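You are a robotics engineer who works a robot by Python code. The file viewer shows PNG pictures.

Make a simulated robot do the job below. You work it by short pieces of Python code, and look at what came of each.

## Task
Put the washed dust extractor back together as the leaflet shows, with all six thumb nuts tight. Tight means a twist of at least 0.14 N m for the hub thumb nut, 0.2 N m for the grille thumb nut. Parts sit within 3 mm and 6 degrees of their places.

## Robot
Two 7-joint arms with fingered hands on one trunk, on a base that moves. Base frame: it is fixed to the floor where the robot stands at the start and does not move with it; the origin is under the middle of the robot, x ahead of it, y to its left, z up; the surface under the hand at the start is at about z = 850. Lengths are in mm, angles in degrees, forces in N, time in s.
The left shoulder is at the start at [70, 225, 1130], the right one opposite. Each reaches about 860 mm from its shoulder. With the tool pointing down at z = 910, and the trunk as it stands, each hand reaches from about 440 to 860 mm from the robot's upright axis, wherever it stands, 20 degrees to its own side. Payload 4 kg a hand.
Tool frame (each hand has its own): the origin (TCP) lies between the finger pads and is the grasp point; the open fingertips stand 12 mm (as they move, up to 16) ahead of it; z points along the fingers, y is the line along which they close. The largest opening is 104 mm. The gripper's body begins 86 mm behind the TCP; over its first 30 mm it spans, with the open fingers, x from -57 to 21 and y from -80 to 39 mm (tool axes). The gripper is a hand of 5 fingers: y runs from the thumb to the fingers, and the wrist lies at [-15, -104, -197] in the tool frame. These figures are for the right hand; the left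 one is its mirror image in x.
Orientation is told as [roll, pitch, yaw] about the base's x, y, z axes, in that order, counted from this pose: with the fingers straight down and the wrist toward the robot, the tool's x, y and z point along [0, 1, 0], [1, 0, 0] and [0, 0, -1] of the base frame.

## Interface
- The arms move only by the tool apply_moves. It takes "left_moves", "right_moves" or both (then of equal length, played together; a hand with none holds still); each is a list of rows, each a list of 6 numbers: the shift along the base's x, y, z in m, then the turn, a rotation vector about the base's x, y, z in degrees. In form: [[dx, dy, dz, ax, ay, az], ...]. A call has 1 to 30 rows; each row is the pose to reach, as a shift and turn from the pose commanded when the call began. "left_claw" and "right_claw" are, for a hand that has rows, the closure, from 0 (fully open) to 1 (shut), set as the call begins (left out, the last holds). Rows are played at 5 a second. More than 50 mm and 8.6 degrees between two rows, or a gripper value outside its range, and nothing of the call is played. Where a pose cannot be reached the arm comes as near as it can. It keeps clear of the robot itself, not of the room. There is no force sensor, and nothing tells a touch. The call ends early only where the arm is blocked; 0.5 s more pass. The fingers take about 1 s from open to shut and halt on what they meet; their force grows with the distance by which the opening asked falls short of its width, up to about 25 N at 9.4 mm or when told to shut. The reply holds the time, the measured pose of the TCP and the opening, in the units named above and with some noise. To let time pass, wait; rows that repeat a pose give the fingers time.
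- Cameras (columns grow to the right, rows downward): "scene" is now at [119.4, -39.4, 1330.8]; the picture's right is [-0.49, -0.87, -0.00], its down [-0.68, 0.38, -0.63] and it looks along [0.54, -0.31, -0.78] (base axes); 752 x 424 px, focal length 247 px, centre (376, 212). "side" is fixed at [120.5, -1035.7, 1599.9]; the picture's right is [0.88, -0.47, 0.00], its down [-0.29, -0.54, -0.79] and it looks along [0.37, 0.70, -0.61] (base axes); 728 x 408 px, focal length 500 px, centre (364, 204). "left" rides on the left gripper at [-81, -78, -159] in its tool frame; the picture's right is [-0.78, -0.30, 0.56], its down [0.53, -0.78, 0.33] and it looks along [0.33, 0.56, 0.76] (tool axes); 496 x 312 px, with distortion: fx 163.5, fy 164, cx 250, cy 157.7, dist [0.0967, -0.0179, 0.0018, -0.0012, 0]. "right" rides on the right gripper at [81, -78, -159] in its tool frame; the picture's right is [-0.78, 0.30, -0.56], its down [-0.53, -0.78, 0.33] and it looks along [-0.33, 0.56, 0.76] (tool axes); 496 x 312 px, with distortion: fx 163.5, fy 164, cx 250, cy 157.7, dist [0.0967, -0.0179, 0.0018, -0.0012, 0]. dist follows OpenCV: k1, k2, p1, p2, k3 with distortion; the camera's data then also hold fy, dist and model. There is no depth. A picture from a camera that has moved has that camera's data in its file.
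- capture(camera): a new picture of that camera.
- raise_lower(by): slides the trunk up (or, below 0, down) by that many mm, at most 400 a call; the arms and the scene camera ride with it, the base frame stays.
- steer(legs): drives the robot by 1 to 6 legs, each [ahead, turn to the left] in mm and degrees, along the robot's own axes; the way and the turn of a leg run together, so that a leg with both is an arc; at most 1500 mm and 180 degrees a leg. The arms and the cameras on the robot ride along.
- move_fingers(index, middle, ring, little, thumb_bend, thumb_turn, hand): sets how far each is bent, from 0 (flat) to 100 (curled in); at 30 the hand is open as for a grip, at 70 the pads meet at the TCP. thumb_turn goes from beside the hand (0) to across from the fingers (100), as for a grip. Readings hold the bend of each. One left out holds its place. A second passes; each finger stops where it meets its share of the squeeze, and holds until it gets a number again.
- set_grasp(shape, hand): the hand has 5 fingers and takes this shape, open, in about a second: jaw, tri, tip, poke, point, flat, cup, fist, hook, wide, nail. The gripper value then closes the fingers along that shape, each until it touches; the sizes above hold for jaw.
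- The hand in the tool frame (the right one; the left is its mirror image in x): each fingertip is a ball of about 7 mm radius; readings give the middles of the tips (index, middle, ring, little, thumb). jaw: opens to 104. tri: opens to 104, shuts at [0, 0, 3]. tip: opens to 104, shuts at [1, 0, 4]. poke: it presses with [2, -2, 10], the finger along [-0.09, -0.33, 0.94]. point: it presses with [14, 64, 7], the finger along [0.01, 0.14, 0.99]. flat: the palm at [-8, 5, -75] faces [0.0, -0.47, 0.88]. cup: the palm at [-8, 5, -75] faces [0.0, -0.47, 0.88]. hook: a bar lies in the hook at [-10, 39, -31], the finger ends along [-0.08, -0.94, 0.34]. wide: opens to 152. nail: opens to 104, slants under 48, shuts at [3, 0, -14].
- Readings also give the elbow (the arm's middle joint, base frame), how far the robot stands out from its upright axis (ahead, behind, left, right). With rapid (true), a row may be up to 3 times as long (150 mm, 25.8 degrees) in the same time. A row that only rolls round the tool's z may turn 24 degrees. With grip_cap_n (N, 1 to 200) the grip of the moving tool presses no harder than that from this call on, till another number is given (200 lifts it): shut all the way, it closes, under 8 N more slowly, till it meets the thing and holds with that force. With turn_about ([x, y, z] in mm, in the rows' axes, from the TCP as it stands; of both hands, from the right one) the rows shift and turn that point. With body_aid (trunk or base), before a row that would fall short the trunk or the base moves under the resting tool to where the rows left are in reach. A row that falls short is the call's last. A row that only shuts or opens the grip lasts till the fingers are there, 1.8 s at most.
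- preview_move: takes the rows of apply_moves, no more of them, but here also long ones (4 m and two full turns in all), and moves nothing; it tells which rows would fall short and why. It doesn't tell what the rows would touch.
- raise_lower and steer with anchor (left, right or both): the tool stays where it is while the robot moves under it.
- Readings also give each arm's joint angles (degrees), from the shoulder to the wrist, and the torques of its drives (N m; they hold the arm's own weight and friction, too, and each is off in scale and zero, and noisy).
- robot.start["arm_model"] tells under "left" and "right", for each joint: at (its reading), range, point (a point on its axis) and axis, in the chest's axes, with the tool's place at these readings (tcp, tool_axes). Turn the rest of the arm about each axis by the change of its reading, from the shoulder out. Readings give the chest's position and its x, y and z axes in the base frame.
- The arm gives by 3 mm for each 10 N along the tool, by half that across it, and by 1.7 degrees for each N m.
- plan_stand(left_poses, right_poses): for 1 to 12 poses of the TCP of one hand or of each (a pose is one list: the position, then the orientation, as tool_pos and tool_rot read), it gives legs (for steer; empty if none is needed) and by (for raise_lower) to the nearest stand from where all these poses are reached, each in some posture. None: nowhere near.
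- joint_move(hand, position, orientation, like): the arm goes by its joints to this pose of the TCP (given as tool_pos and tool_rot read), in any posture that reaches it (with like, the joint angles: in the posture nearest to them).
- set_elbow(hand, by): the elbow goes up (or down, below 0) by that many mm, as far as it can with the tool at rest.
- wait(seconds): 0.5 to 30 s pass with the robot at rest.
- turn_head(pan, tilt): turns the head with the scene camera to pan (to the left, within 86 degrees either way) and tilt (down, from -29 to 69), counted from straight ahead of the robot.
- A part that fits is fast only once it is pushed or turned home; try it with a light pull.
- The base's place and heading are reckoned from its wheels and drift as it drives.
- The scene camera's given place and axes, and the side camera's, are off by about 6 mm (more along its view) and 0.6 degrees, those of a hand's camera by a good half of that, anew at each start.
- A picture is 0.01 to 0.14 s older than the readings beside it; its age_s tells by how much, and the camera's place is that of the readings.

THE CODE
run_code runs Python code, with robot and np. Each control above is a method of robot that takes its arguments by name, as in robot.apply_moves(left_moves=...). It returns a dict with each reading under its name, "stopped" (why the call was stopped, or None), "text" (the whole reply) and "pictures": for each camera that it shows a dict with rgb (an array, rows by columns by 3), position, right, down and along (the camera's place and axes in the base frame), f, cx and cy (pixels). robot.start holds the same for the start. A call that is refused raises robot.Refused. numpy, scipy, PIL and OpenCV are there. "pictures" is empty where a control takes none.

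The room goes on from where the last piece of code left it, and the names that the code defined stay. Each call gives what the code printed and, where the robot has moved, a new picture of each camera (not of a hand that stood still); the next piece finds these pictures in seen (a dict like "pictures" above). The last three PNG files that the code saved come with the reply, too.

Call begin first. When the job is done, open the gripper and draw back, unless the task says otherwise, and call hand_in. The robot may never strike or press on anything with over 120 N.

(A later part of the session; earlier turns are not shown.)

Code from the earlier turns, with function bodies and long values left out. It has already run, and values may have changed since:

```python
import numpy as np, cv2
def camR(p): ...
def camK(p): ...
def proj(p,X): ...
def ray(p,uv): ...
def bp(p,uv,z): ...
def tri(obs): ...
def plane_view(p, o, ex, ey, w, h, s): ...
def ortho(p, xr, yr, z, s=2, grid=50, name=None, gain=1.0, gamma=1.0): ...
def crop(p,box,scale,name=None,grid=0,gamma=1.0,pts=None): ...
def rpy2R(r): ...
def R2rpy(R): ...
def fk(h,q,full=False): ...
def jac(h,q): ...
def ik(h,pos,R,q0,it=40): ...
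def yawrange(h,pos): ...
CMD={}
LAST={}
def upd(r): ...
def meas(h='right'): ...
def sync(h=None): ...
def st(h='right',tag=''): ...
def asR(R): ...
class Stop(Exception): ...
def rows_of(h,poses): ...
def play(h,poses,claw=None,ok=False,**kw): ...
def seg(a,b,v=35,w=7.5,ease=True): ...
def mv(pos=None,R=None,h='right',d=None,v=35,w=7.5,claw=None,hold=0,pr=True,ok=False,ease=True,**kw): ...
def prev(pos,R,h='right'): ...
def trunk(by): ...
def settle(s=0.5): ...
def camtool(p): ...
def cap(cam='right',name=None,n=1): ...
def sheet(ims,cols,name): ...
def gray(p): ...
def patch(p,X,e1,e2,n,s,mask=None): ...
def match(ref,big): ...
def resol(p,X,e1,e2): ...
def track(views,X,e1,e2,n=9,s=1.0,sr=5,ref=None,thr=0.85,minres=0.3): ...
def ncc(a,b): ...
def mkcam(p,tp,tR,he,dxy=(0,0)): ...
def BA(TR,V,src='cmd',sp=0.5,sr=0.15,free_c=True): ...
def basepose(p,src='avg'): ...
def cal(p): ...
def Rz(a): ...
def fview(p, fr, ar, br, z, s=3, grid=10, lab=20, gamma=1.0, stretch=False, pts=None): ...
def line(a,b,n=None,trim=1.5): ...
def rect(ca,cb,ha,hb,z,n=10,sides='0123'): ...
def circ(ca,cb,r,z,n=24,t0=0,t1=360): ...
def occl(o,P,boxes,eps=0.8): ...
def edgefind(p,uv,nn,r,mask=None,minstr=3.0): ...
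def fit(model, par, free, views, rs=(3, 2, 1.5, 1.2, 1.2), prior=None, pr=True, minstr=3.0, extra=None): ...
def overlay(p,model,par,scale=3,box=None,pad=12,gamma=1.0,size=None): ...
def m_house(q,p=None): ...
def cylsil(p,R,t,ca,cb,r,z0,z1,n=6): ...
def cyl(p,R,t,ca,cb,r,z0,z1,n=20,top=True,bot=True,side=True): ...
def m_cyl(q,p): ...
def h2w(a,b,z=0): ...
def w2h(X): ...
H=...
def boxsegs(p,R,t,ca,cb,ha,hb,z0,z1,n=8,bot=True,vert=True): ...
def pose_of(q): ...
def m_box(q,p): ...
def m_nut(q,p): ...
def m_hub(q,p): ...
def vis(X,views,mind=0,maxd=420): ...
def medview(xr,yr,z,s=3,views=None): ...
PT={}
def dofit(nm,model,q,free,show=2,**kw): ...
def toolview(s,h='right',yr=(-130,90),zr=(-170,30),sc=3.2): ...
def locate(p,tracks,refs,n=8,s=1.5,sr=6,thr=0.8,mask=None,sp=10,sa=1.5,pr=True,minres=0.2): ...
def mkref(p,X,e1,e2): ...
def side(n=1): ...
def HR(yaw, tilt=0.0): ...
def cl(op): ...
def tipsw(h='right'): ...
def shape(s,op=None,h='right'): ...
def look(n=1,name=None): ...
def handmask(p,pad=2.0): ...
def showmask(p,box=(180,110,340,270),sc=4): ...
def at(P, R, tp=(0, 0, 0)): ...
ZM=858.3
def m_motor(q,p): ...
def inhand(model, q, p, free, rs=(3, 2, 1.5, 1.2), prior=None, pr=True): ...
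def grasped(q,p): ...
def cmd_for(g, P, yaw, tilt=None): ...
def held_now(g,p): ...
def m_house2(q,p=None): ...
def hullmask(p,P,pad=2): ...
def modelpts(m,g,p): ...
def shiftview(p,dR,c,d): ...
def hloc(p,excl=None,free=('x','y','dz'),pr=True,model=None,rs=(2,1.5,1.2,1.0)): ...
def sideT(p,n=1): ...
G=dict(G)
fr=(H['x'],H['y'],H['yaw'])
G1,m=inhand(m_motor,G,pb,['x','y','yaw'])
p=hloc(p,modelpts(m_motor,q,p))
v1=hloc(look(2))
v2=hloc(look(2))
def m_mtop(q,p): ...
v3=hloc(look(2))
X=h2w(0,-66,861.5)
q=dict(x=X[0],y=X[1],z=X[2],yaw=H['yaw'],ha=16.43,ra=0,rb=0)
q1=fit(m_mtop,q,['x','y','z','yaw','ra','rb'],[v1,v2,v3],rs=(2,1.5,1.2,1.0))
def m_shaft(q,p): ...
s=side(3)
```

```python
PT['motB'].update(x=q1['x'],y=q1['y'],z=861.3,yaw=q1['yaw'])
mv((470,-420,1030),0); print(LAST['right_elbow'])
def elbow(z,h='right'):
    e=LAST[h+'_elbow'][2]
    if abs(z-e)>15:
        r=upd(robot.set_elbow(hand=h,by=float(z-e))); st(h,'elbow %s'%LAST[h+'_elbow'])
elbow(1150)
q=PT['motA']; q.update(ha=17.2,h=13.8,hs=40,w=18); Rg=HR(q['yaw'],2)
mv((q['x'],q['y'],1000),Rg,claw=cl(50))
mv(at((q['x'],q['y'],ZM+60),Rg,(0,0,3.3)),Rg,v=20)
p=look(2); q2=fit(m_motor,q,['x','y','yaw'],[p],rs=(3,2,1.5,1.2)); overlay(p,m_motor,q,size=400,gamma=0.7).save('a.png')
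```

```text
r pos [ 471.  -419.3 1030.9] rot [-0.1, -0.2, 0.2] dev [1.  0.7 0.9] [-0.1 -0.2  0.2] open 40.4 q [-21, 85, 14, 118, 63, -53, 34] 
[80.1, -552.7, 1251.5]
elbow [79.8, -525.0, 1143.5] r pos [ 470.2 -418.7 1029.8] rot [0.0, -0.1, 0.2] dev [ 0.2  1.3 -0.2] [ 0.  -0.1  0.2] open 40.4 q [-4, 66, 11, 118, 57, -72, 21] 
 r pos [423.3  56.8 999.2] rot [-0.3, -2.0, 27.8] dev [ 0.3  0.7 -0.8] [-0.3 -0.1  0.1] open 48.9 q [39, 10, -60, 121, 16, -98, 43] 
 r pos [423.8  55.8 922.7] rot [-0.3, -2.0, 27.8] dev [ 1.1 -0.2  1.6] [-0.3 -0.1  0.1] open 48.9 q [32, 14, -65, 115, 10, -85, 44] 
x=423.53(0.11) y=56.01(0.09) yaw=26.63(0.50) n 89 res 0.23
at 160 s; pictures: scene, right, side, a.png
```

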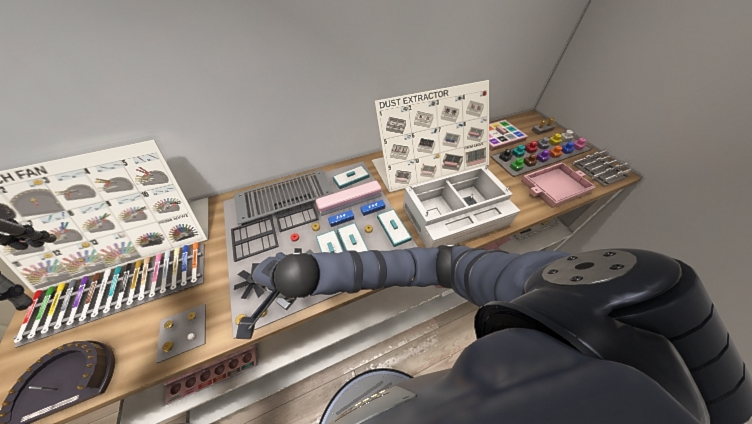

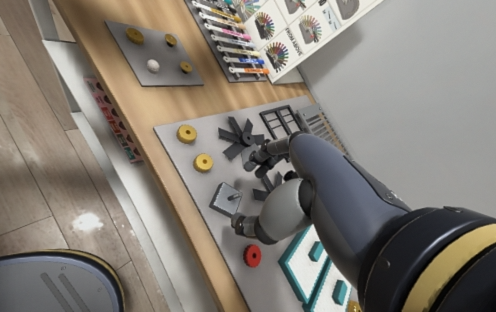

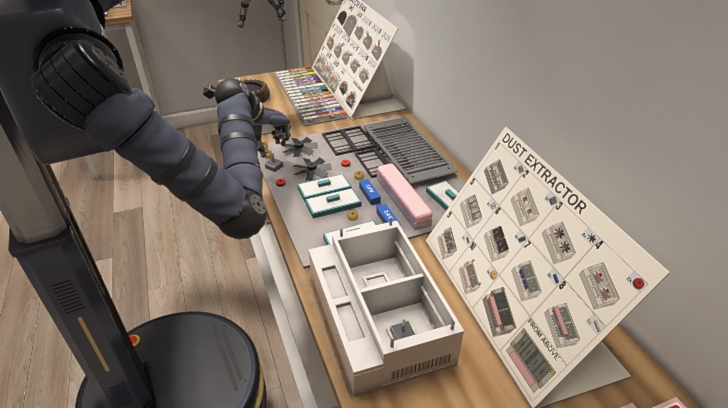

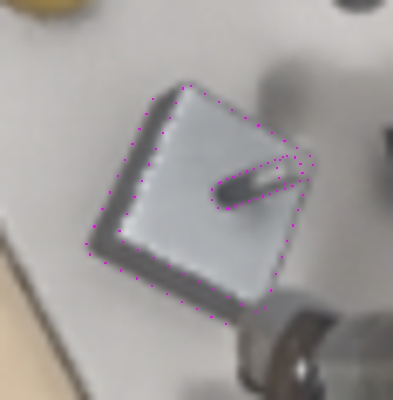

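```python
mv(at((q['x'],q['y'],ZM+10.5),Rg,(0,-1.2,3.3)),Rg,v=12)
pq=look(2); qa=fit(m_motor,q,['x','y','yaw'],[pq],rs=(2,1.5,1.2))
mv(claw=1.0,grip_cap_n=10,hold=2); print(LAST['right_fingertips'])
p0=look(2); qb=fit(m_motor,q,['x','y','yaw'],[p0],rs=(2,1.5,1.2))
G=grasped(q,p0); G['x']+=qb['x']-qa['x']; G['y']+=qb['y']-qa['y']; G['ra']=G['rb']=0
print({k:round(G[k],2) for k in('x','y','z','yaw')})
mv(d=(0,0,25),v=10,pr=False); mv(d=(0,0,90),v=25,pr=False)
p=look(2); G1,m=inhand(m_motor,G,p,['x','y','yaw'])
c,Rc=cmd_for(G,h2w(0,66,978),H['yaw']+90); mv(c,Rc)
p=look(2); G1,m=inhand(m_motor,G,p,['x','y','yaw']); p=hloc(p,modelpts(m,G1,p),('x','y','dz','yaw'))
X,e=held_now(G,p); print(w2h(X),e,LAST['right_elbow'])
sheet([overlay(pq,m_motor,q,size=400,gamma=0.7),overlay(p0,m_motor,q,size=400,gamma=0.7),overlay(p,m,G,size=400,gamma=0.7)],3,'a.png')
```

```text
r pos [423.8  55.8 873. ] rot [-0.3, -2.0, 27.8] dev [ 0.1 -0.8  1.3] [-0.3 -0.1  0.1] open 48.9 q [29, 15, -66, 110, 6, -77, 44] 
x=423.29(0.10) y=56.24(0.08) yaw=27.42(0.42) n 85 res 0.15
 r pos [424.1  56.  872.9] rot [-0.3, -2.0, 27.8] dev [ 0.4 -0.6  1.2] [-0.3 -0.1  0.1] open 28.9 q [29, 15, -66, 110, 6, -77, 44] 
[[8.9, 20.1, 5.4], [-8.5, 21.6, 3.5], [-24.8, -6.6, -60.8], [-35.4, -7.4, -67.9], [-0.7, -26.4, 3.3]]
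x=422.19(0.14) y=55.33(0.09) yaw=29.43(0.54) n 51 res 0.20
{'x': np.float64(-2.14), 'y': np.float64(-1.15), 'z': np.float64(-14.33), 'yaw': np.float64(27.65)}
x=-1.56(0.14) y=-0.86(0.10) yaw=30.20(0.63) n 56 res 0.33
 r pos [ 461.7 -445.3  993.3] rot [-0.2, -2.0, 80.7] dev [ 1.2 -2.5  1.4] [ 0.   0.1 -0.2] open 29.8 q [31, 70, -27, 79, 111, -86, -83] 
x=-1.95(0.15) y=-0.77(0.10) yaw=29.44(0.67) n 50 res 0.20
hloc [0.29, -0.15, -0.07] dyaw -0.01 n 260 res 0.18
[  1.   64.7 978.7] [80.7 -0.1 -0. ] [147.1, -531.4, 1183.9]
at 170 s; pictures: scene, right, side, a.png
```

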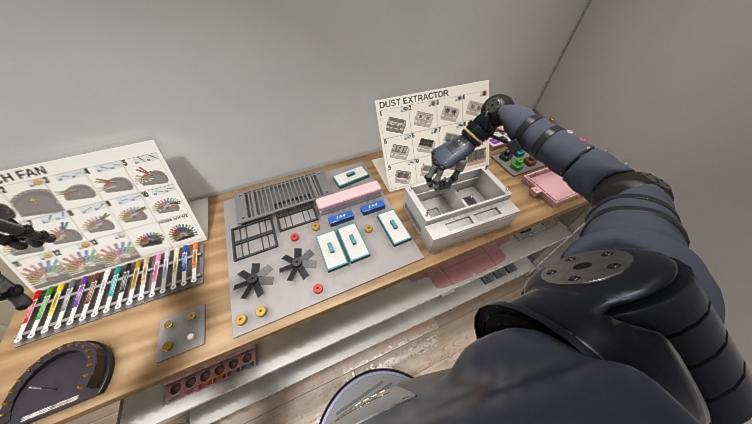

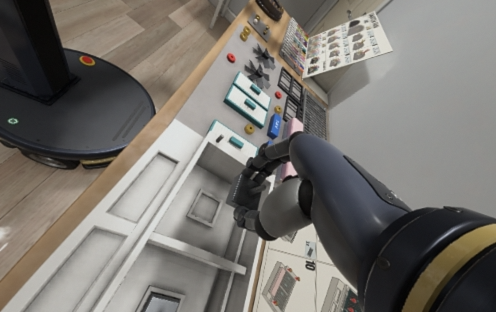

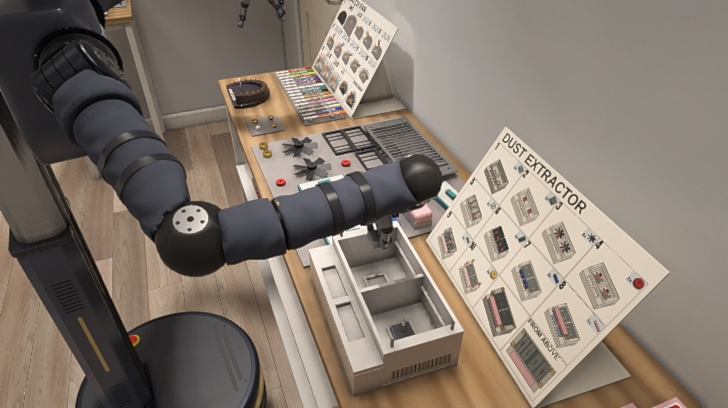

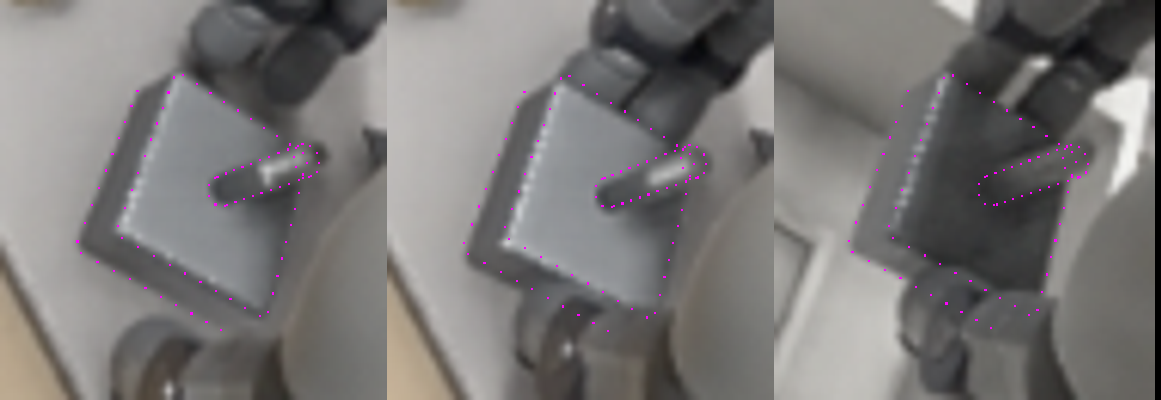

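```python
G.update(x=-1.95,y=-0.9,yaw=29.5)
lib13=r'''
def servo(G,m,P,yaw,tol=0.3,n=4,zc=True,loc=None,pr=True):
    for i in range(n):
        p=look(); p=(loc or (lambda p:hloc(p,modelpts(m,G,p),pr=False)))(p)
        X,e=held_now(G,p); d=np.array(P)-X
        if not zc: d[2]=0
        dy=0 if yaw is None else (yaw-e[0]+180)%360-180
        if pr: print(' servo err',np.round(d,2).tolist(),'yaw %.2f'%dy,'tilt',np.round(e[1:],2).tolist())
        if np.abs(d[:2]).max()<tol and abs(d[2])<0.8 and abs(dy)<0.5: break
        if np.abs(d).max()>5: raise Stop('servo error large')
        if i<n-1: mv(d=d*0.85,R=Rz(dy*0.8)@CMD['right'][1],v=3,pr=False)
    return p
def wiggle(r=1.0,turns=1,n=8,dz=0,dyaw=0,h='right'):
    c,Rc=CMD[h]; ps=[]; N=turns*n
    for i in range(N):
        a=2*np.pi*i/n; ps.append((c+[r*np.cos(a),r*np.sin(a),dz*(i+1)/N],Rz(dyaw*np.sin(2*a+.5))@Rc))
    ps+=[(c+[0,0,dz],Rc)]*2
    return play(h,ps)
def rep(G,m,tag=''):
    p=look(); p=hloc(p,modelpts(m,G,p),pr=False); X,e=held_now(G,p)
    print(tag,np.round(w2h(X),2).tolist(),e,'dev',p['TP']-CMD['right'][0],'open',LAST['right_opening']); return p
'''
exec(lib13)
c,Rc=cmd_for(G,h2w(0,66,950),H['yaw']+90); mv(c,Rc,v=15,pr=False)
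servo(G,m,h2w(0,66,950),H['yaw']+90,tol=0.8)
mv(d=(0,0,-80),v=9)
p=servo(G,m,h2w(0,66,869.5),H['yaw']+90)
G1,m=inhand(m_motor,G,p,['x','y','yaw'])
mv(d=(0,0,-3),v=2,pr=False); rep(G,m)
mv(d=(0,0,-2),v=2,pr=False); p=rep(G,m)
sheet([fview(p,fr,(-30,30),(36,96),z,8,5,10,stretch=True) for z in (866.4,held_now(G,p)[0][2]+14)],3,'a.png')
```

```text
servo err [-0.64, -0.26, 0.17] yaw -0.31 tilt [0.13, 0.09]
 r pos [ 461.5 -442.2  882.8] rot [-0.1, -1.9, 79.4] dev [ 0.8  0.9 -1.1] [-0.1  0.2  0.4] open 28.8 q [25, 63, -31, 70, 107, -78, -92] 
 servo err [-1.51, -1.17, 1.05] yaw -0.31 tilt [-0.07, -0.02]
 servo err [0.74, 0.24, 0.41] yaw 0.21 tilt [0.09, 0.15]
 servo err [0.43, 0.42, -1.11] yaw 0.19 tilt [0.13, 0.1]
 servo err [0.22, -1.12, -0.75] yaw 0.13 tilt [-0.03, 0.09]
x=-2.38(0.15) y=-0.90(0.09) yaw=29.48(0.57) n 54 res 0.16
 [0.27, 65.96, 866.76] [81.3 -0.  -0. ] dev [ 0.7  0.4 -0.1] open 28.8
 [0.71, 66.41, 864.66] [81.2 -0.  -0. ] dev [ 1.2  0.8 -0.2] open 28.8
at 177 s; pictures: scene, right, side, a.png
```

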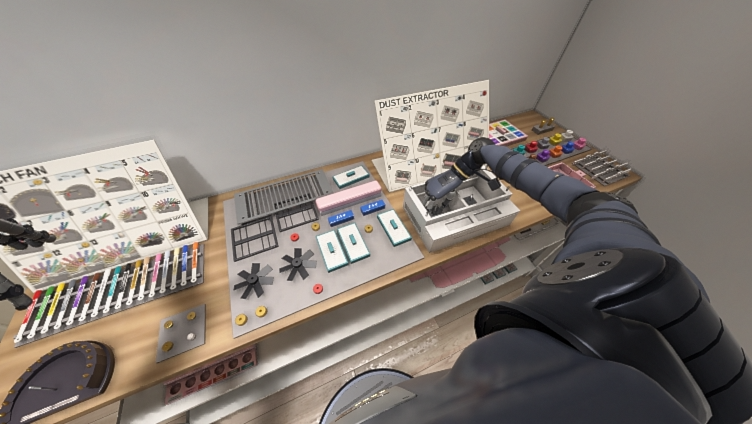

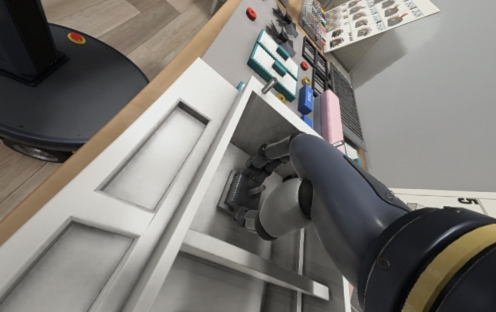

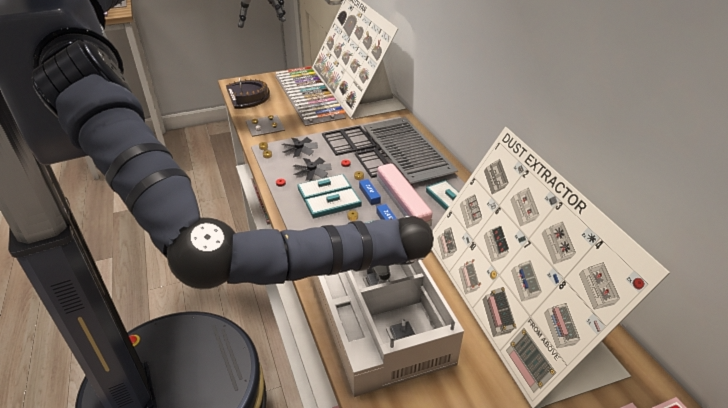

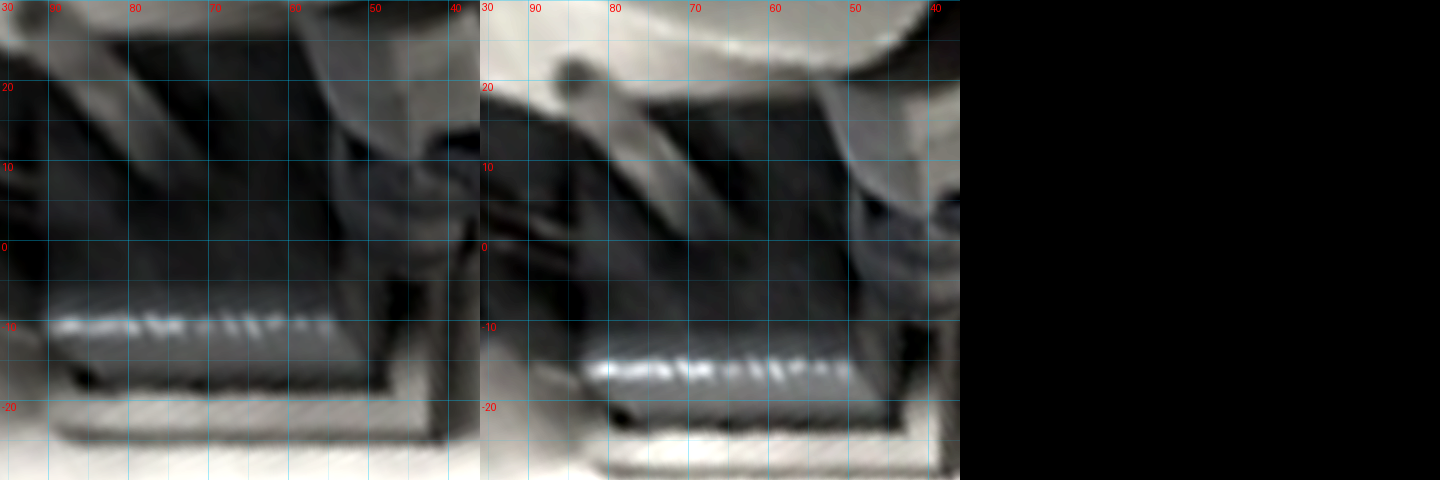

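```python
mv(d=(0,0,-1.5),v=2,pr=False); rep(G,m)
mv(claw=cl(41),hold=2,pr=False)
mv(d=(0,0,110),v=15,pr=False)
mv((500,-520,1000),0,pr=False)
for i in range(4):
    v1=hloc(look()); print(np.round(v1['TP']-CMD['right'][0],2).tolist(),meas()[0]-CMD['right'][0]); settle()
mv((540,-470,1000),35); v2=hloc(look(2))
mv((470,-480,1000),-20); v3=hloc(look(2))
X=h2w(0,66,861.5); q=dict(x=X[0],y=X[1],z=X[2],yaw=H['yaw'],ha=16.43,ra=0,rb=0)
q1=fit(m_mtop,q,['x','y','z','yaw','ra','rb'],[v1,v2,v3],rs=(2,1.5,1.2,1.0)); print(w2h((q1['x'],q1['y'],q1['z'])))
PT['motA'].update(x=q1['x'],y=q1['y'],z=861.3,yaw=q1['yaw'])
sheet([overlay(v,m_mtop,q1,size=370,pad=10,gamma=0.8) for v in (v1,v2,v3)],4,'a.png')
```

```text
[0.86, 66.45, 864.58] [81.2 -0.1 -0. ] dev [1.4 0.8 1.2] open 28.8
hloc [-0.08, -0.04, 0.33] dyaw 0.00 n 347 res 0.12
[0.67, 0.4, 0.41] [ 1.5  0.4 -0.4]
hloc [-0.01, -0.19, 0.33] dyaw 0.00 n 349 res 0.12
[0.83, 0.21, 0.51] [ 1.6  0.3 -0.2]
hloc [-0.05, -0.18, 0.33] dyaw 0.00 n 348 res 0.12
[0.79, 0.18, 0.48] [ 1.6  0.2 -0.3]
hloc [-0.03, -0.2, 0.3] dyaw 0.00 n 348 res 0.12
[0.77, 0.12, 0.44] [ 1.5  0.2 -0.3]
 r pos [ 541.4 -469.2  999.5] rot [0.0, 0.1, 34.9] dev [ 1.4  0.8 -0.5] [-0.1  0.1 -0.1] open 39.9 q [32, 68, -26, 81, 93, -64, -38] 
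hloc [0.02, -0.36, 0.12] dyaw 0.00 n 266 res 0.15
 r pos [ 470.6 -477.6 1000.2] rot [0.0, 0.1, -20.1] dev [0.6 2.4 0.2] [ 0.   0.1 -0.1] open 39.9 q [13, 92, -30, 113, 53, -50, 59] 
hloc [-0.24, -0.21, 0.07] dyaw 0.00 n 345 res 0.17
x=458.92(0.28) y=-446.31(0.32) z=864.12(0.57) yaw=-9.63(0.27) ra=-7.16(1.42) rb=4.31(0.98) n 168 res 0.12
[ -1.2  64.5 864.1]
at 190 s; pictures: scene, right, side, a.png
```

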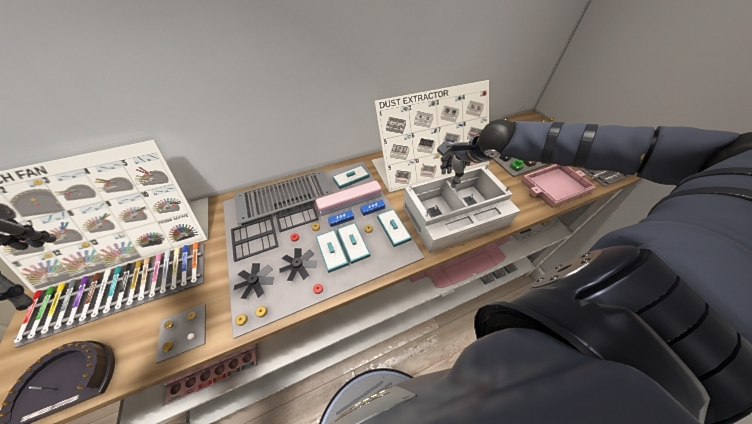

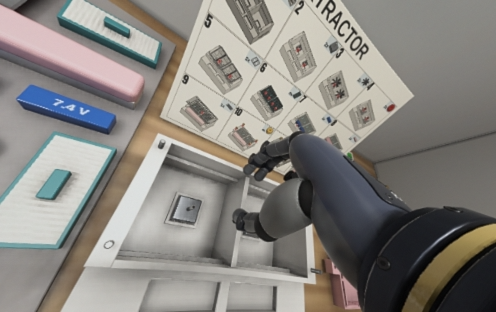

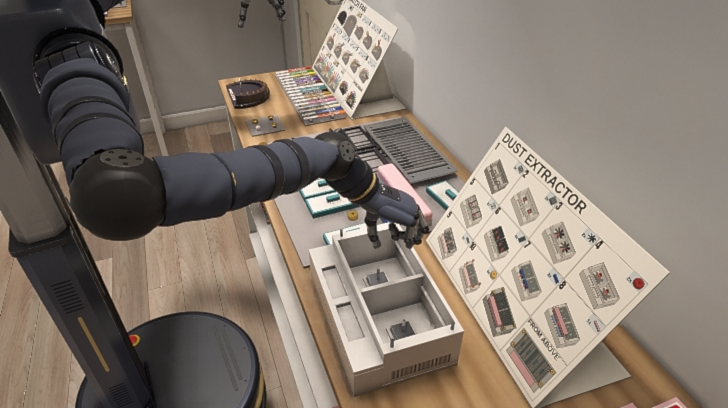

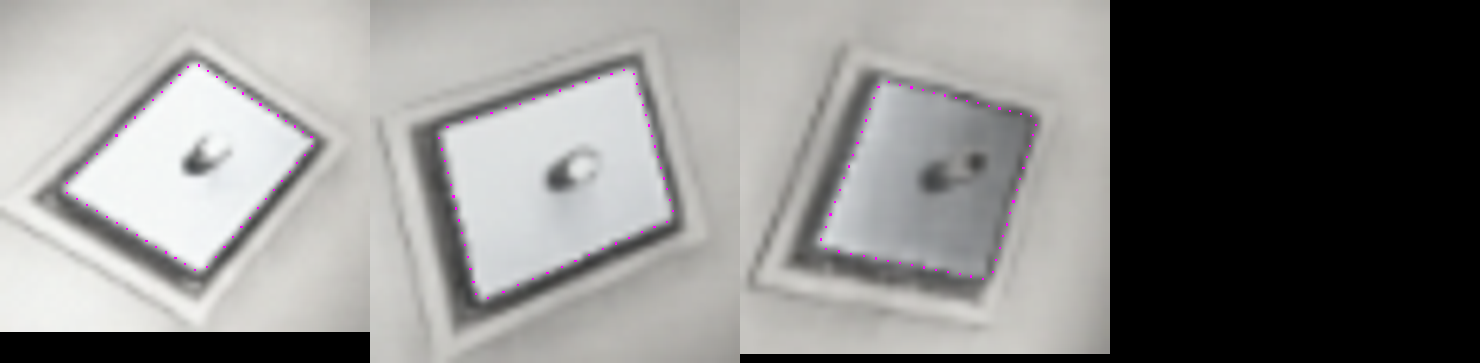

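```python
Rg=HR(H['yaw']+90,2.5)
mv(at(h2w(0,66,985),Rg),Rg,claw=cl(24),pr=False)
mv(at(h2w(0,66.5,897),Rg),Rg,v=12)
mv(claw=cl(14),hold=1); print(LAST['right_fingertips'])
def rp(tag=''):
    p=hloc(look(),pr=False); print(tag,'tcp',np.round(w2h(p['TP']),1).tolist(),'dev',p['TP']-CMD['right'][0],LAST['right_fingertips'][0],LAST['right_fingertips'][4]); return p
pa=rp()
mv((None,None,888.3),v=2,pr=False); rp()
mv(d=Rz(H['yaw'])@[1.2,2.0,-0.7],v=0.7,pr=False); rp()
mv((None,None,886),v=1,pr=False); pb=rp()
wiggle(1.0,dz=-1.8); pc=rp()
mv(d=(0,0,10),v=3,pr=False); pd=rp()
sheet([crop(v,(205,150,285,230),4.6,gamma=0.6) for v in (pa,pb,pc,pd)],4,'a.png')
```

```text
r pos [ 460.9 -445.3  896. ] rot [-0.1, -2.4, 80.9] dev [ 0.7 -0.6 -0.5] [-0.1 -0.1 -0. ] open 22.3 q [27, 64, -32, 70, 109, -79, -93] 
 r pos [ 461.  -445.4  896.5] rot [-0.2, -2.4, 80.9] dev [ 0.8 -0.7 -0. ] [-0.1 -0.2 -0. ] open 14.7 q [27, 64, -32, 70, 109, -79, -93] 
[[7.4, 12.9, 4.1], [-8.8, 13.6, 2.7], [-25.0, -7.2, -56.5], [-36.7, -8.4, -62.1], [-0.6, -11.4, 2.4]]
 tcp [1.0, 66.3, 896.5] dev [ 1.2 -0.3 -0. ] [7.4, 12.9, 4.1] [-0.6, -11.4, 2.4]
 tcp [0.5, 66.4, 889.4] dev [ 0.7 -0.1  1.1] [9.5, 14.4, 3.5] [-0.6, -15.0, 3.9]
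 tcp [1.3, 68.9, 889.1] dev [0.3 0.5 1.5] [9.5, 14.4, 3.5] [-0.6, -15.0, 3.9]
 tcp [1.8, 68.5, 889.4] dev [0.8 0.  3.4] [9.5, 14.4, 3.5] [0.4, -14.3, 3.3]
 tcp [1.9, 69.2, 888.7] dev [1.  0.7 4.5] [9.5, 14.4, 3.5] [-0.4, -14.9, 2.2]
 tcp [1.4, 68.9, 894.3] dev [0.4 0.5 0.1] [9.5, 14.4, 3.5] [-0.7, -15.8, 2.7]
at 205 s; pictures: scene, right, side, a.png
```

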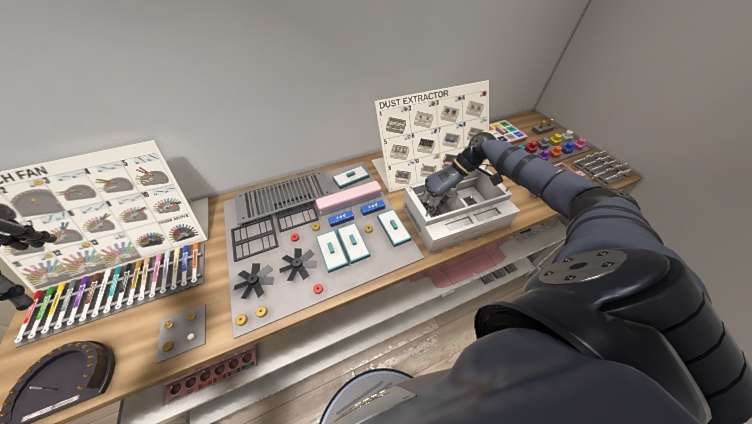

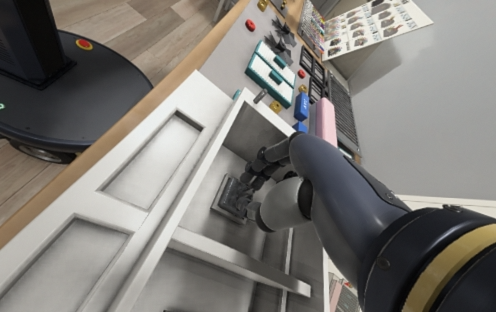

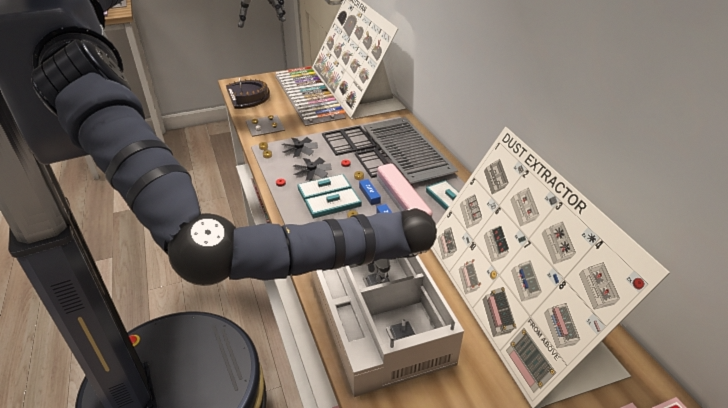

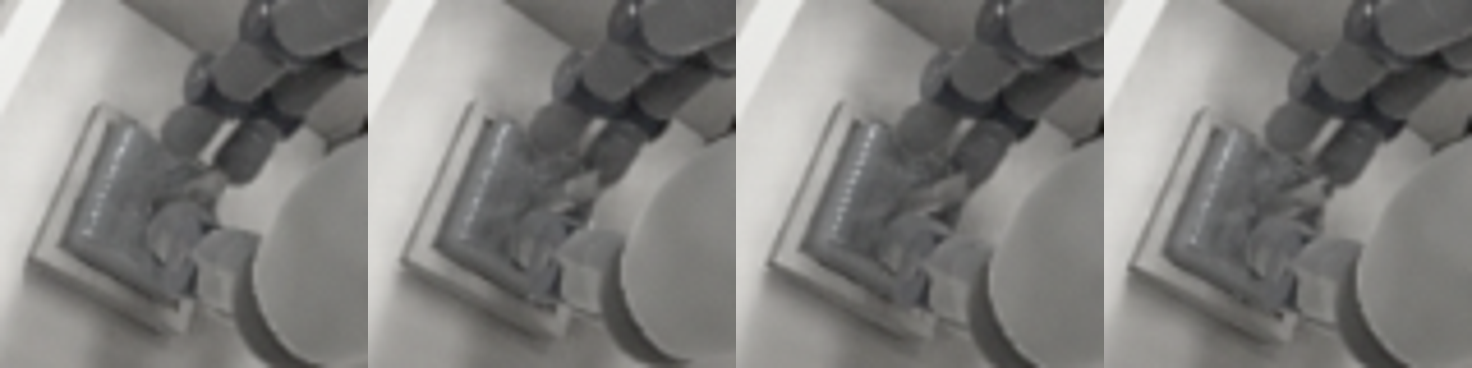

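```python
mv(claw=cl(24),pr=False); mv(d=(0,0,100),v=15,pr=False)
def motorcheck(b):
    X=h2w(0,b,861.5); vs=[]
    for d,y in (((70,-30,0),35),((35,-80,0),0),((0,-30,0),-25)):
        mv((X[0]+d[0],X[1]+d[1],995),y,pr=False); vs.append(hloc(look(2),pr=False))
    q=dict(x=X[0],y=X[1],z=X[2],yaw=H['yaw'],ha=16.43,ra=0,rb=0)
    q1=fit(m_mtop,q,['x','y','z','yaw','ra','rb'],vs,rs=(2,1.5,1.2,1.0)); print(w2h((q1['x'],q1['y'],q1['z'])))
    return q1,vs
q1,vs=motorcheck(66)
s=side(3)
def both(v): 
    uv=proj(v,h2w(0,0,875)).astype(int); return crop(v,(uv[0]-45,uv[1]-50,uv[0]+45,uv[1]+45),6,gamma=0.8)
sheet([overlay(v,m_mtop,q1,size=370,pad=10,gamma=0.8) for v in vs],4,'a.png'); both(s).save('b.png')
```

```text
x=459.39(0.26) y=-446.04(0.29) z=862.99(0.44) yaw=-9.21(0.27) ra=-6.48(1.25) rb=3.79(0.93) n 168 res 0.10
[ -0.8  64.9 863. ]
at 213 s; pictures: scene, right, side, a.png, b.png
```

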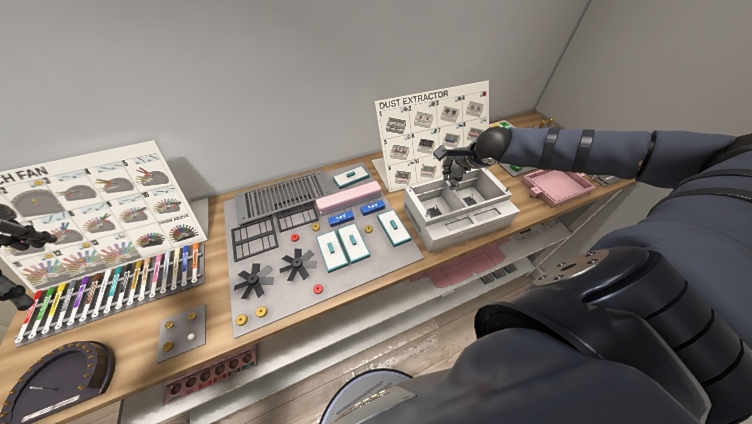

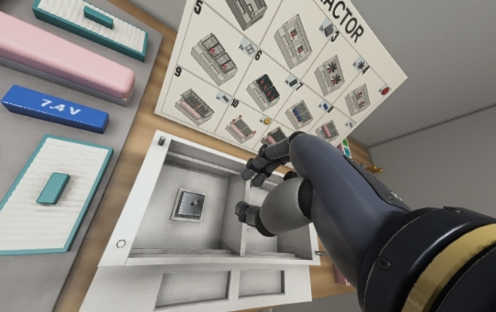

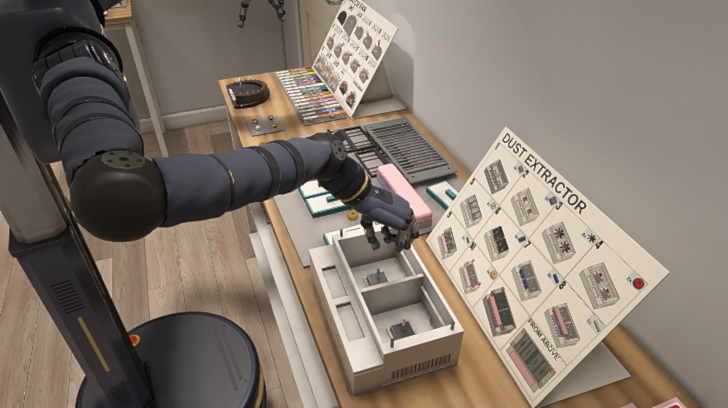

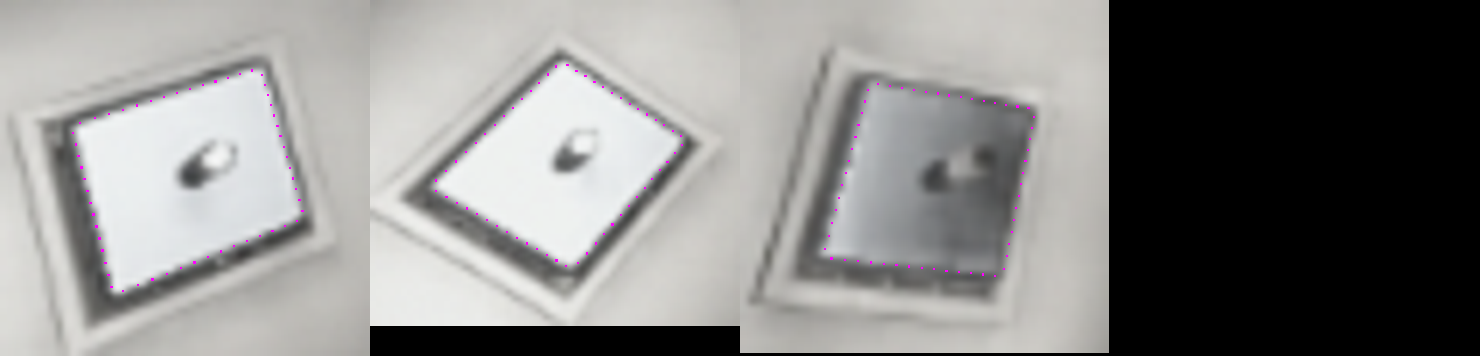

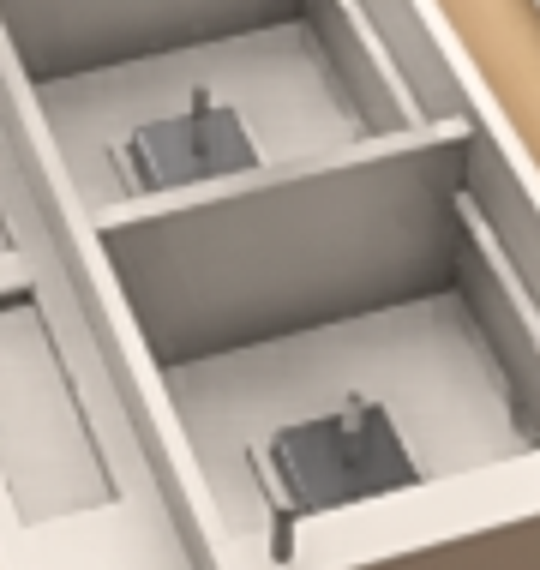

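```python
def m_mtop2(q,p):
    R,t=pose_of(q); return R,t,rect(0,0,q['ha'],q['ha'],14.2,10)+cyl(p,R,t,0,0,2.9,14.2,q['hs'],12),[]
ob=[]
for pos,y in (((450,-560,1030),(22,0,-20)),((470,-520,1030),(0,20,0)),((500,-560,1030),(0,-25,0)),((470,-400,1020),(-20,0,0))):
    mv(pos,y,pr=False); ob.append(hloc(look(2),pr=False))
def unocc(p,Pw,uv):
    R,t,s_,b=m_house(H,p); return ~occl(R.T@(p['position']-t),(Pw-t)@R,b)
qA=fit(m_mtop2,dict(q1,hs=41),['x','y','z','yaw','ra','rb','hs'],vs+ob,rs=(2,1.5,1.2,1.0),extra=unocc); print(w2h((qA['x'],qA['y'],qA['z'])))
qB=fit(m_mtop2,dict(PT['motB'],ha=16.43,hs=41,ra=0,rb=0),['x','y','z','yaw','ra','rb','hs'],vs+ob+[s],rs=(2,1.5,1.2,1.0),extra=unocc); print(w2h((qB['x'],qB['y'],qB['z'])))
sheet([overlay(v,m_mtop2,q_,size=370,pad=10,gamma=0.8) for q_ in (qA,qB) for v in ob],4,'a.png')
```

```text
x=460.37(0.10) y=-445.11(0.07) z=861.76(0.19) yaw=-8.93(0.19) ra=-1.60(0.17) rb=1.24(0.23) hs=42.61(0.39) n 543 res 0.20
[  0.   66.  861.8]
x=439.68(0.11) y=-574.94(0.15) z=862.75(0.19) yaw=-8.62(0.35) ra=-1.63(0.34) rb=-1.51(0.27) hs=41.60(0.35) n 358 res 0.28
[  0.1 -65.5 862.8]
at 223 s; pictures: scene, right, side, a.png
```

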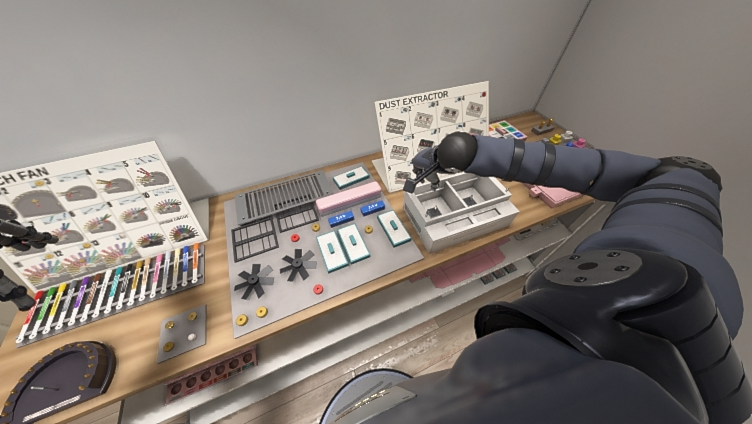

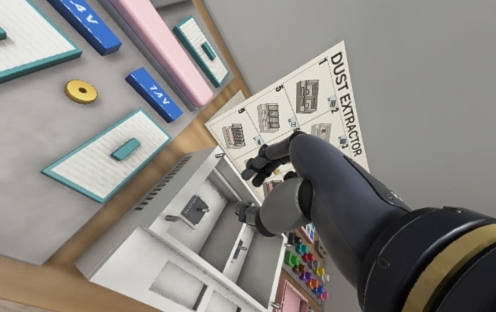

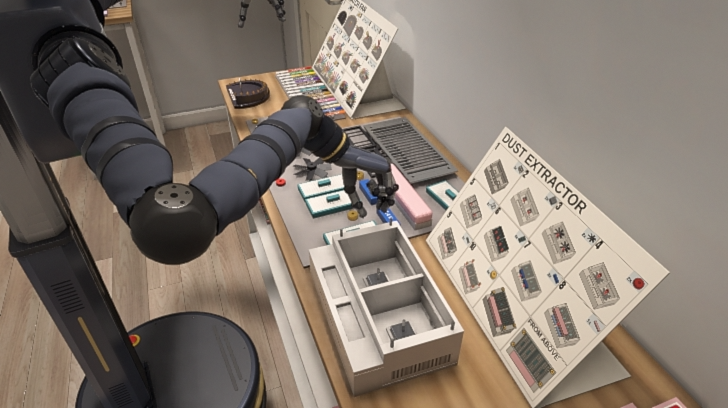

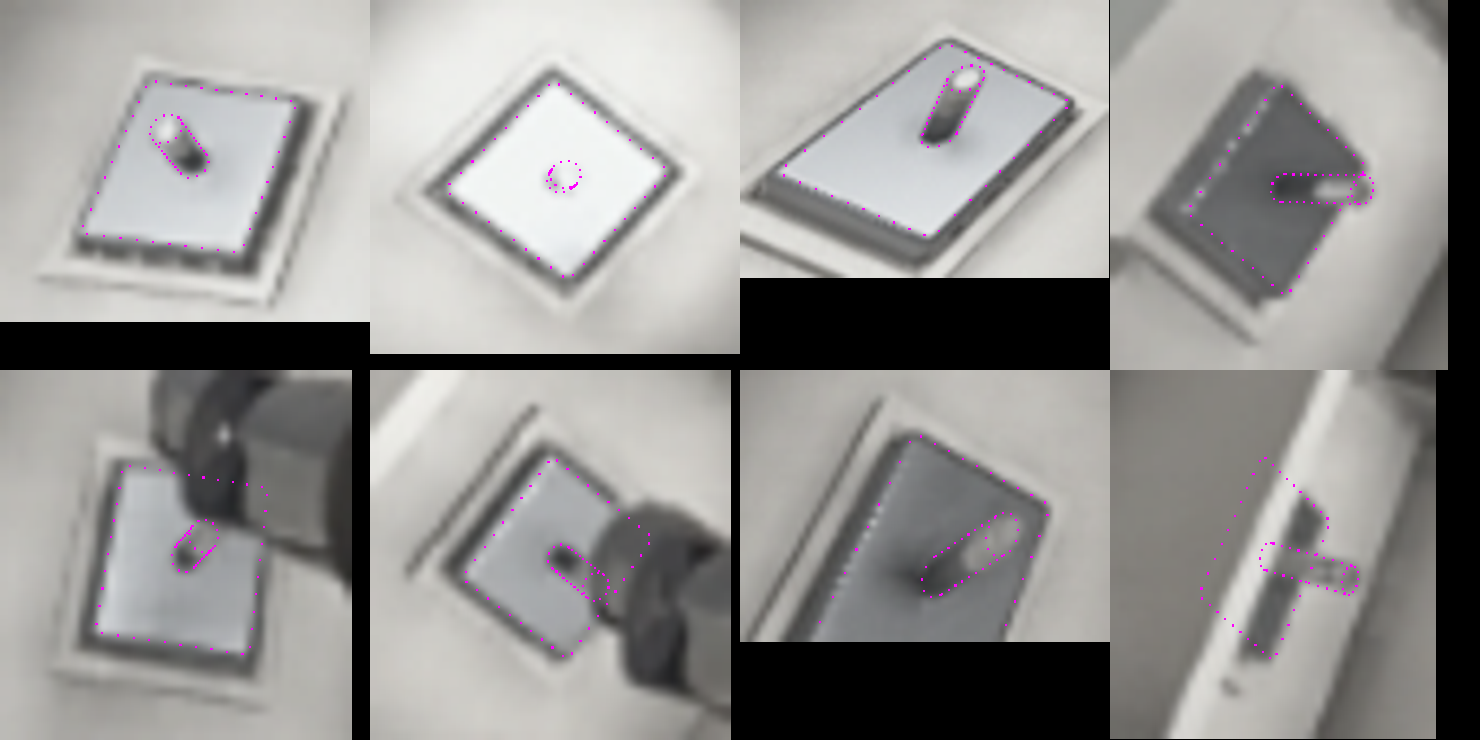

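```python
Rg=HR(H['yaw']+90,2.5)
mv(at(h2w(0,-66,990),Rg),Rg,claw=cl(24),pr=False); 
mv(at(h2w(0,-66,897),Rg),Rg,v=12)
mv(claw=cl(16),hold=1,pr=False); rp()
mv((None,None,889),v=2,pr=False); rp()
mv((None,None,886),v=1,pr=False); rp()
mv(d=(0,0,10),v=3,pr=False); mv(claw=cl(24),pr=False); mv(d=(0,0,100),v=15,pr=False)
ob2=[]
for pos,y in (((440,-660,1020),(20,0,-20)),((450,-650,1010),(0,15,0)),((490,-660,1020),(0,-22,0)),((490,-570,1010),(0,0,10)),((520,-590,1010),(0,0,40))):
    mv(pos,y,pr=False); ob2.append(hloc(look(2),pr=False))
st()
qB=fit(m_mtop2,dict(qB,hs=42),['x','y','z','yaw','ra','rb','hs'],ob2+ob[:3],rs=(2,1.5,1.2,1.0),extra=unocc); print(w2h((qB['x'],qB['y'],qB['z'])))
qA=fit(m_mtop2,qA,['x','y','z','yaw','ra','rb','hs'],vs+ob+ob2,rs=(2,1.5,1.2,1.0),extra=unocc); print(w2h((qA['x'],qA['y'],qA['z'])))
for q_ in (qA,qB):
    R_,t_=pose_of(q_); print('top',np.round(w2h(R_@[0,0,q_['hs']]+t_),2).tolist())
sheet([overlay(v,m_mtop2,qB,size=290,pad=10,gamma=0.8) for v in ob2],5,'a.png')
```

```text
r pos [ 440.8 -573.9  895.8] rot [-0.3, -2.6, 80.8] dev [ 1.5  1.6 -0.8] [ 0.1 -0.3 -0.1] open 23.9 q [44, 62, -44, 35, 112, -93, -118] 
 tcp [1.2, -64.8, 896.3] dev [ 1.6  1.1 -0.2] [8.4, 14.9, 3.9] [-0.6, -15.3, 3.3]
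 tcp [1.1, -65.8, 889.6] dev [1.3 0.1 0.6] [8.4, 14.9, 3.9] [-0.6, -15.3, 3.3]
 tcp [0.6, -65.7, 887.9] dev [0.9 0.3 1.9] [8.8, 15.9, 4.2] [-0.3, -16.7, 3.2]
 r pos [ 519.2 -590.2 1011. ] rot [-0.3, -0.1, 40.2] dev [-0.8 -0.2  1. ] [-0.2 -0.3  0.2] open 23.0 q [55, 73, -53, 55, 114, -71, -69] 
x=439.63(0.10) y=-575.33(0.08) z=860.07(0.24) yaw=-9.02(0.20) ra=-1.49(0.18) rb=-0.93(0.23) hs=43.27(0.47) n 550 res 0.15
[  0.1 -65.9 860.1]
x=460.33(0.07) y=-445.11(0.06) z=861.49(0.13) yaw=-8.83(0.15) ra=-1.61(0.16) rb=1.19(0.16) hs=43.91(0.27) n 863 res 0.19
[ -0.   66.  861.5]
top [0.9, 67.19, 905.37]
top [-0.63, -64.78, 903.31]
at 246 s; pictures: scene, right, side, a.png
```

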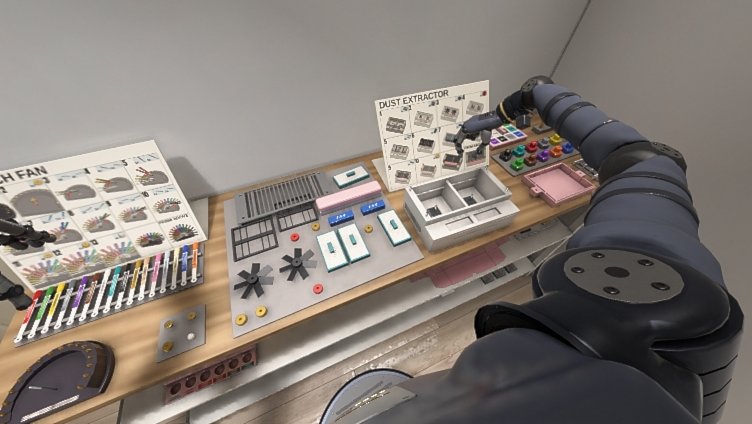

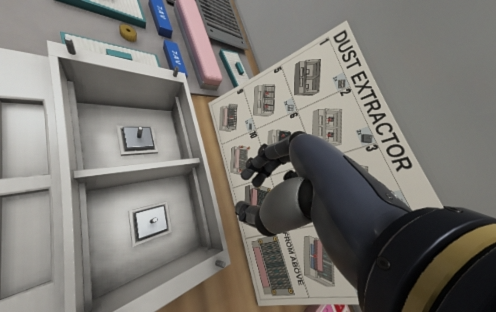

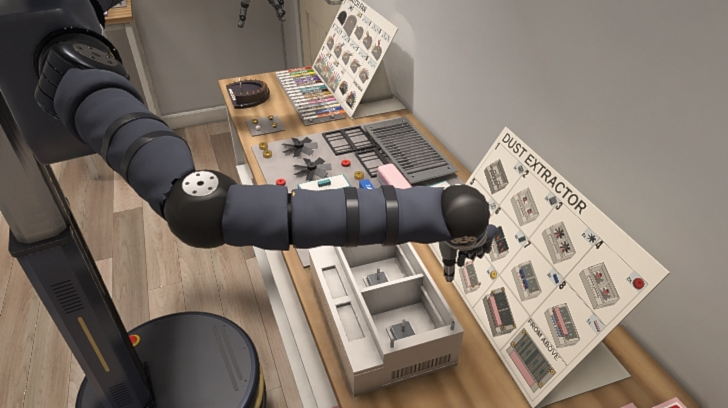

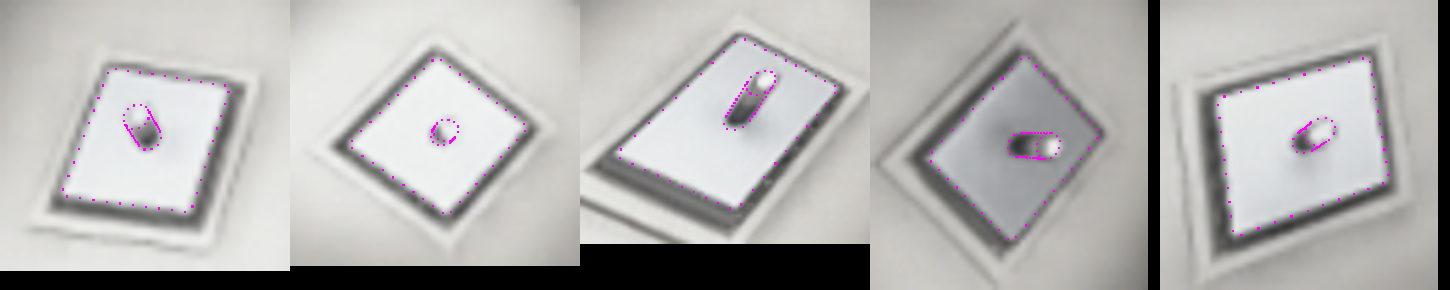

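```python
mv((480,-480,1010),20,pr=False); elbow(1150)
Rg=HR(H['yaw']+90,1.5)
mv(at(h2w(0,66,990),Rg),Rg,claw=cl(24),pr=False); 
mv(at(h2w(0,66,894),Rg),Rg,v=12)
mv(claw=cl(9),hold=1,pr=False)
def hl(p,b0):
    # place of the bright near edge of the motor, in the plane z=875, along b
    R=Rz(H['yaw']); o=h2w(-10,b0+14,875)
    im=plane_view(p,o,-R[:,1],-R[:,0],28,14,10).astype(float).mean(2)
    out=[]
    for k in range(2):
        pr_=im[:,k*140:(k+1)*140].mean(1); pr_=pr_[:100]; j=pr_.argmax(); out.append(round(-10-(j+.5)/10,2))
    return out
ps=[]
for z in (892,888,885,882,879.5,892):
    mv((None,None,z),v=1.5,pr=False); p=rp(str(z)); print('   edge',hl(p,66),LAST['right_joint torques']); ps.append(p)
sheet([fview(v,fr,(-28,12),(38,94),875,6.5,5,10,stretch=True) for v in (ps[0],ps[2],ps[4],ps[5])],4,'a.png')
```

```text
elbow [84.3, -557.1, 1276.7] r pos [ 480.2 -481.  1009.4] rot [-0.3, 0.3, 20.0] dev [ 0.2 -1.  -0.6] [-0.4  0.2  0. ] open 23.0 q [44, 91, -57, 99, 98, -42, -17] 
 r pos [ 459.5 -445.2  893.1] rot [-0.6, -1.3, 80.9] dev [-0.6 -0.  -0.4] [-0.3 -0.6 -0. ] open 23.0 q [40, 70, -56, 72, 120, -71, -96] 
892 tcp [0.2, 66.4, 891.3] dev [ 0.5  0.4 -0.7] [8.5, 12.1, 4.7] [0.2, -12.6, 3.2]
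   edge [np.float64(-15.75), np.float64(-15.75)] [8.56, 10.17, 5.95, 1.18, 0.79, -0.08, 0.04]
888 tcp [0.1, 66.4, 888.8] dev [0.3 0.5 0.8] [8.5, 12.1, 4.7] [0.2, -12.6, 3.2]
   edge [np.float64(-15.85), np.float64(-15.85)] [8.23, 9.71, 5.22, 1.35, 0.6, -0.07, 0.1]
885 tcp [0.6, 66.0, 888.4] dev [ 0.8 -0.   3.4] [8.5, 12.1, 4.7] [-0.8, -11.9, 2.6]
   edge [np.float64(-15.85), np.float64(-15.85)] [5.15, 8.15, 3.26, 1.25, 0.43, -0.01, 0.01]
882 tcp [0.9, 65.8, 888.1] dev [ 1.  -0.3  6.1] [8.5, 12.1, 4.7] [-0.8, -11.9, 2.6]
   edge [np.float64(-15.95), np.float64(-15.95)] [4.49, 6.75, 1.97, 0.5, -0.1, 0.21, -0.05]
879.5 tcp [0.8, 66.2, 888.4] dev [1.  0.1 8.9] [8.5, 12.1, 4.7] [-0.8, -11.9, 2.6]
   edge [np.float64(-15.85), np.float64(-15.85)] [2.9, 5.9, 0.31, 0.44, -0.45, 0.49, -0.16]
892 tcp [0.3, 66.2, 891.3] dev [ 0.6  0.3 -0.7] [9.3, 11.1, 4.1] [0.3, -13.3, 2.8]
   edge [np.float64(-15.85), np.float64(-15.65)] [9.15, 10.47, 6.05, 0.86, 0.78, -0.13, 0.04]
at 265 s; pictures: scene, right, side, a.png
```

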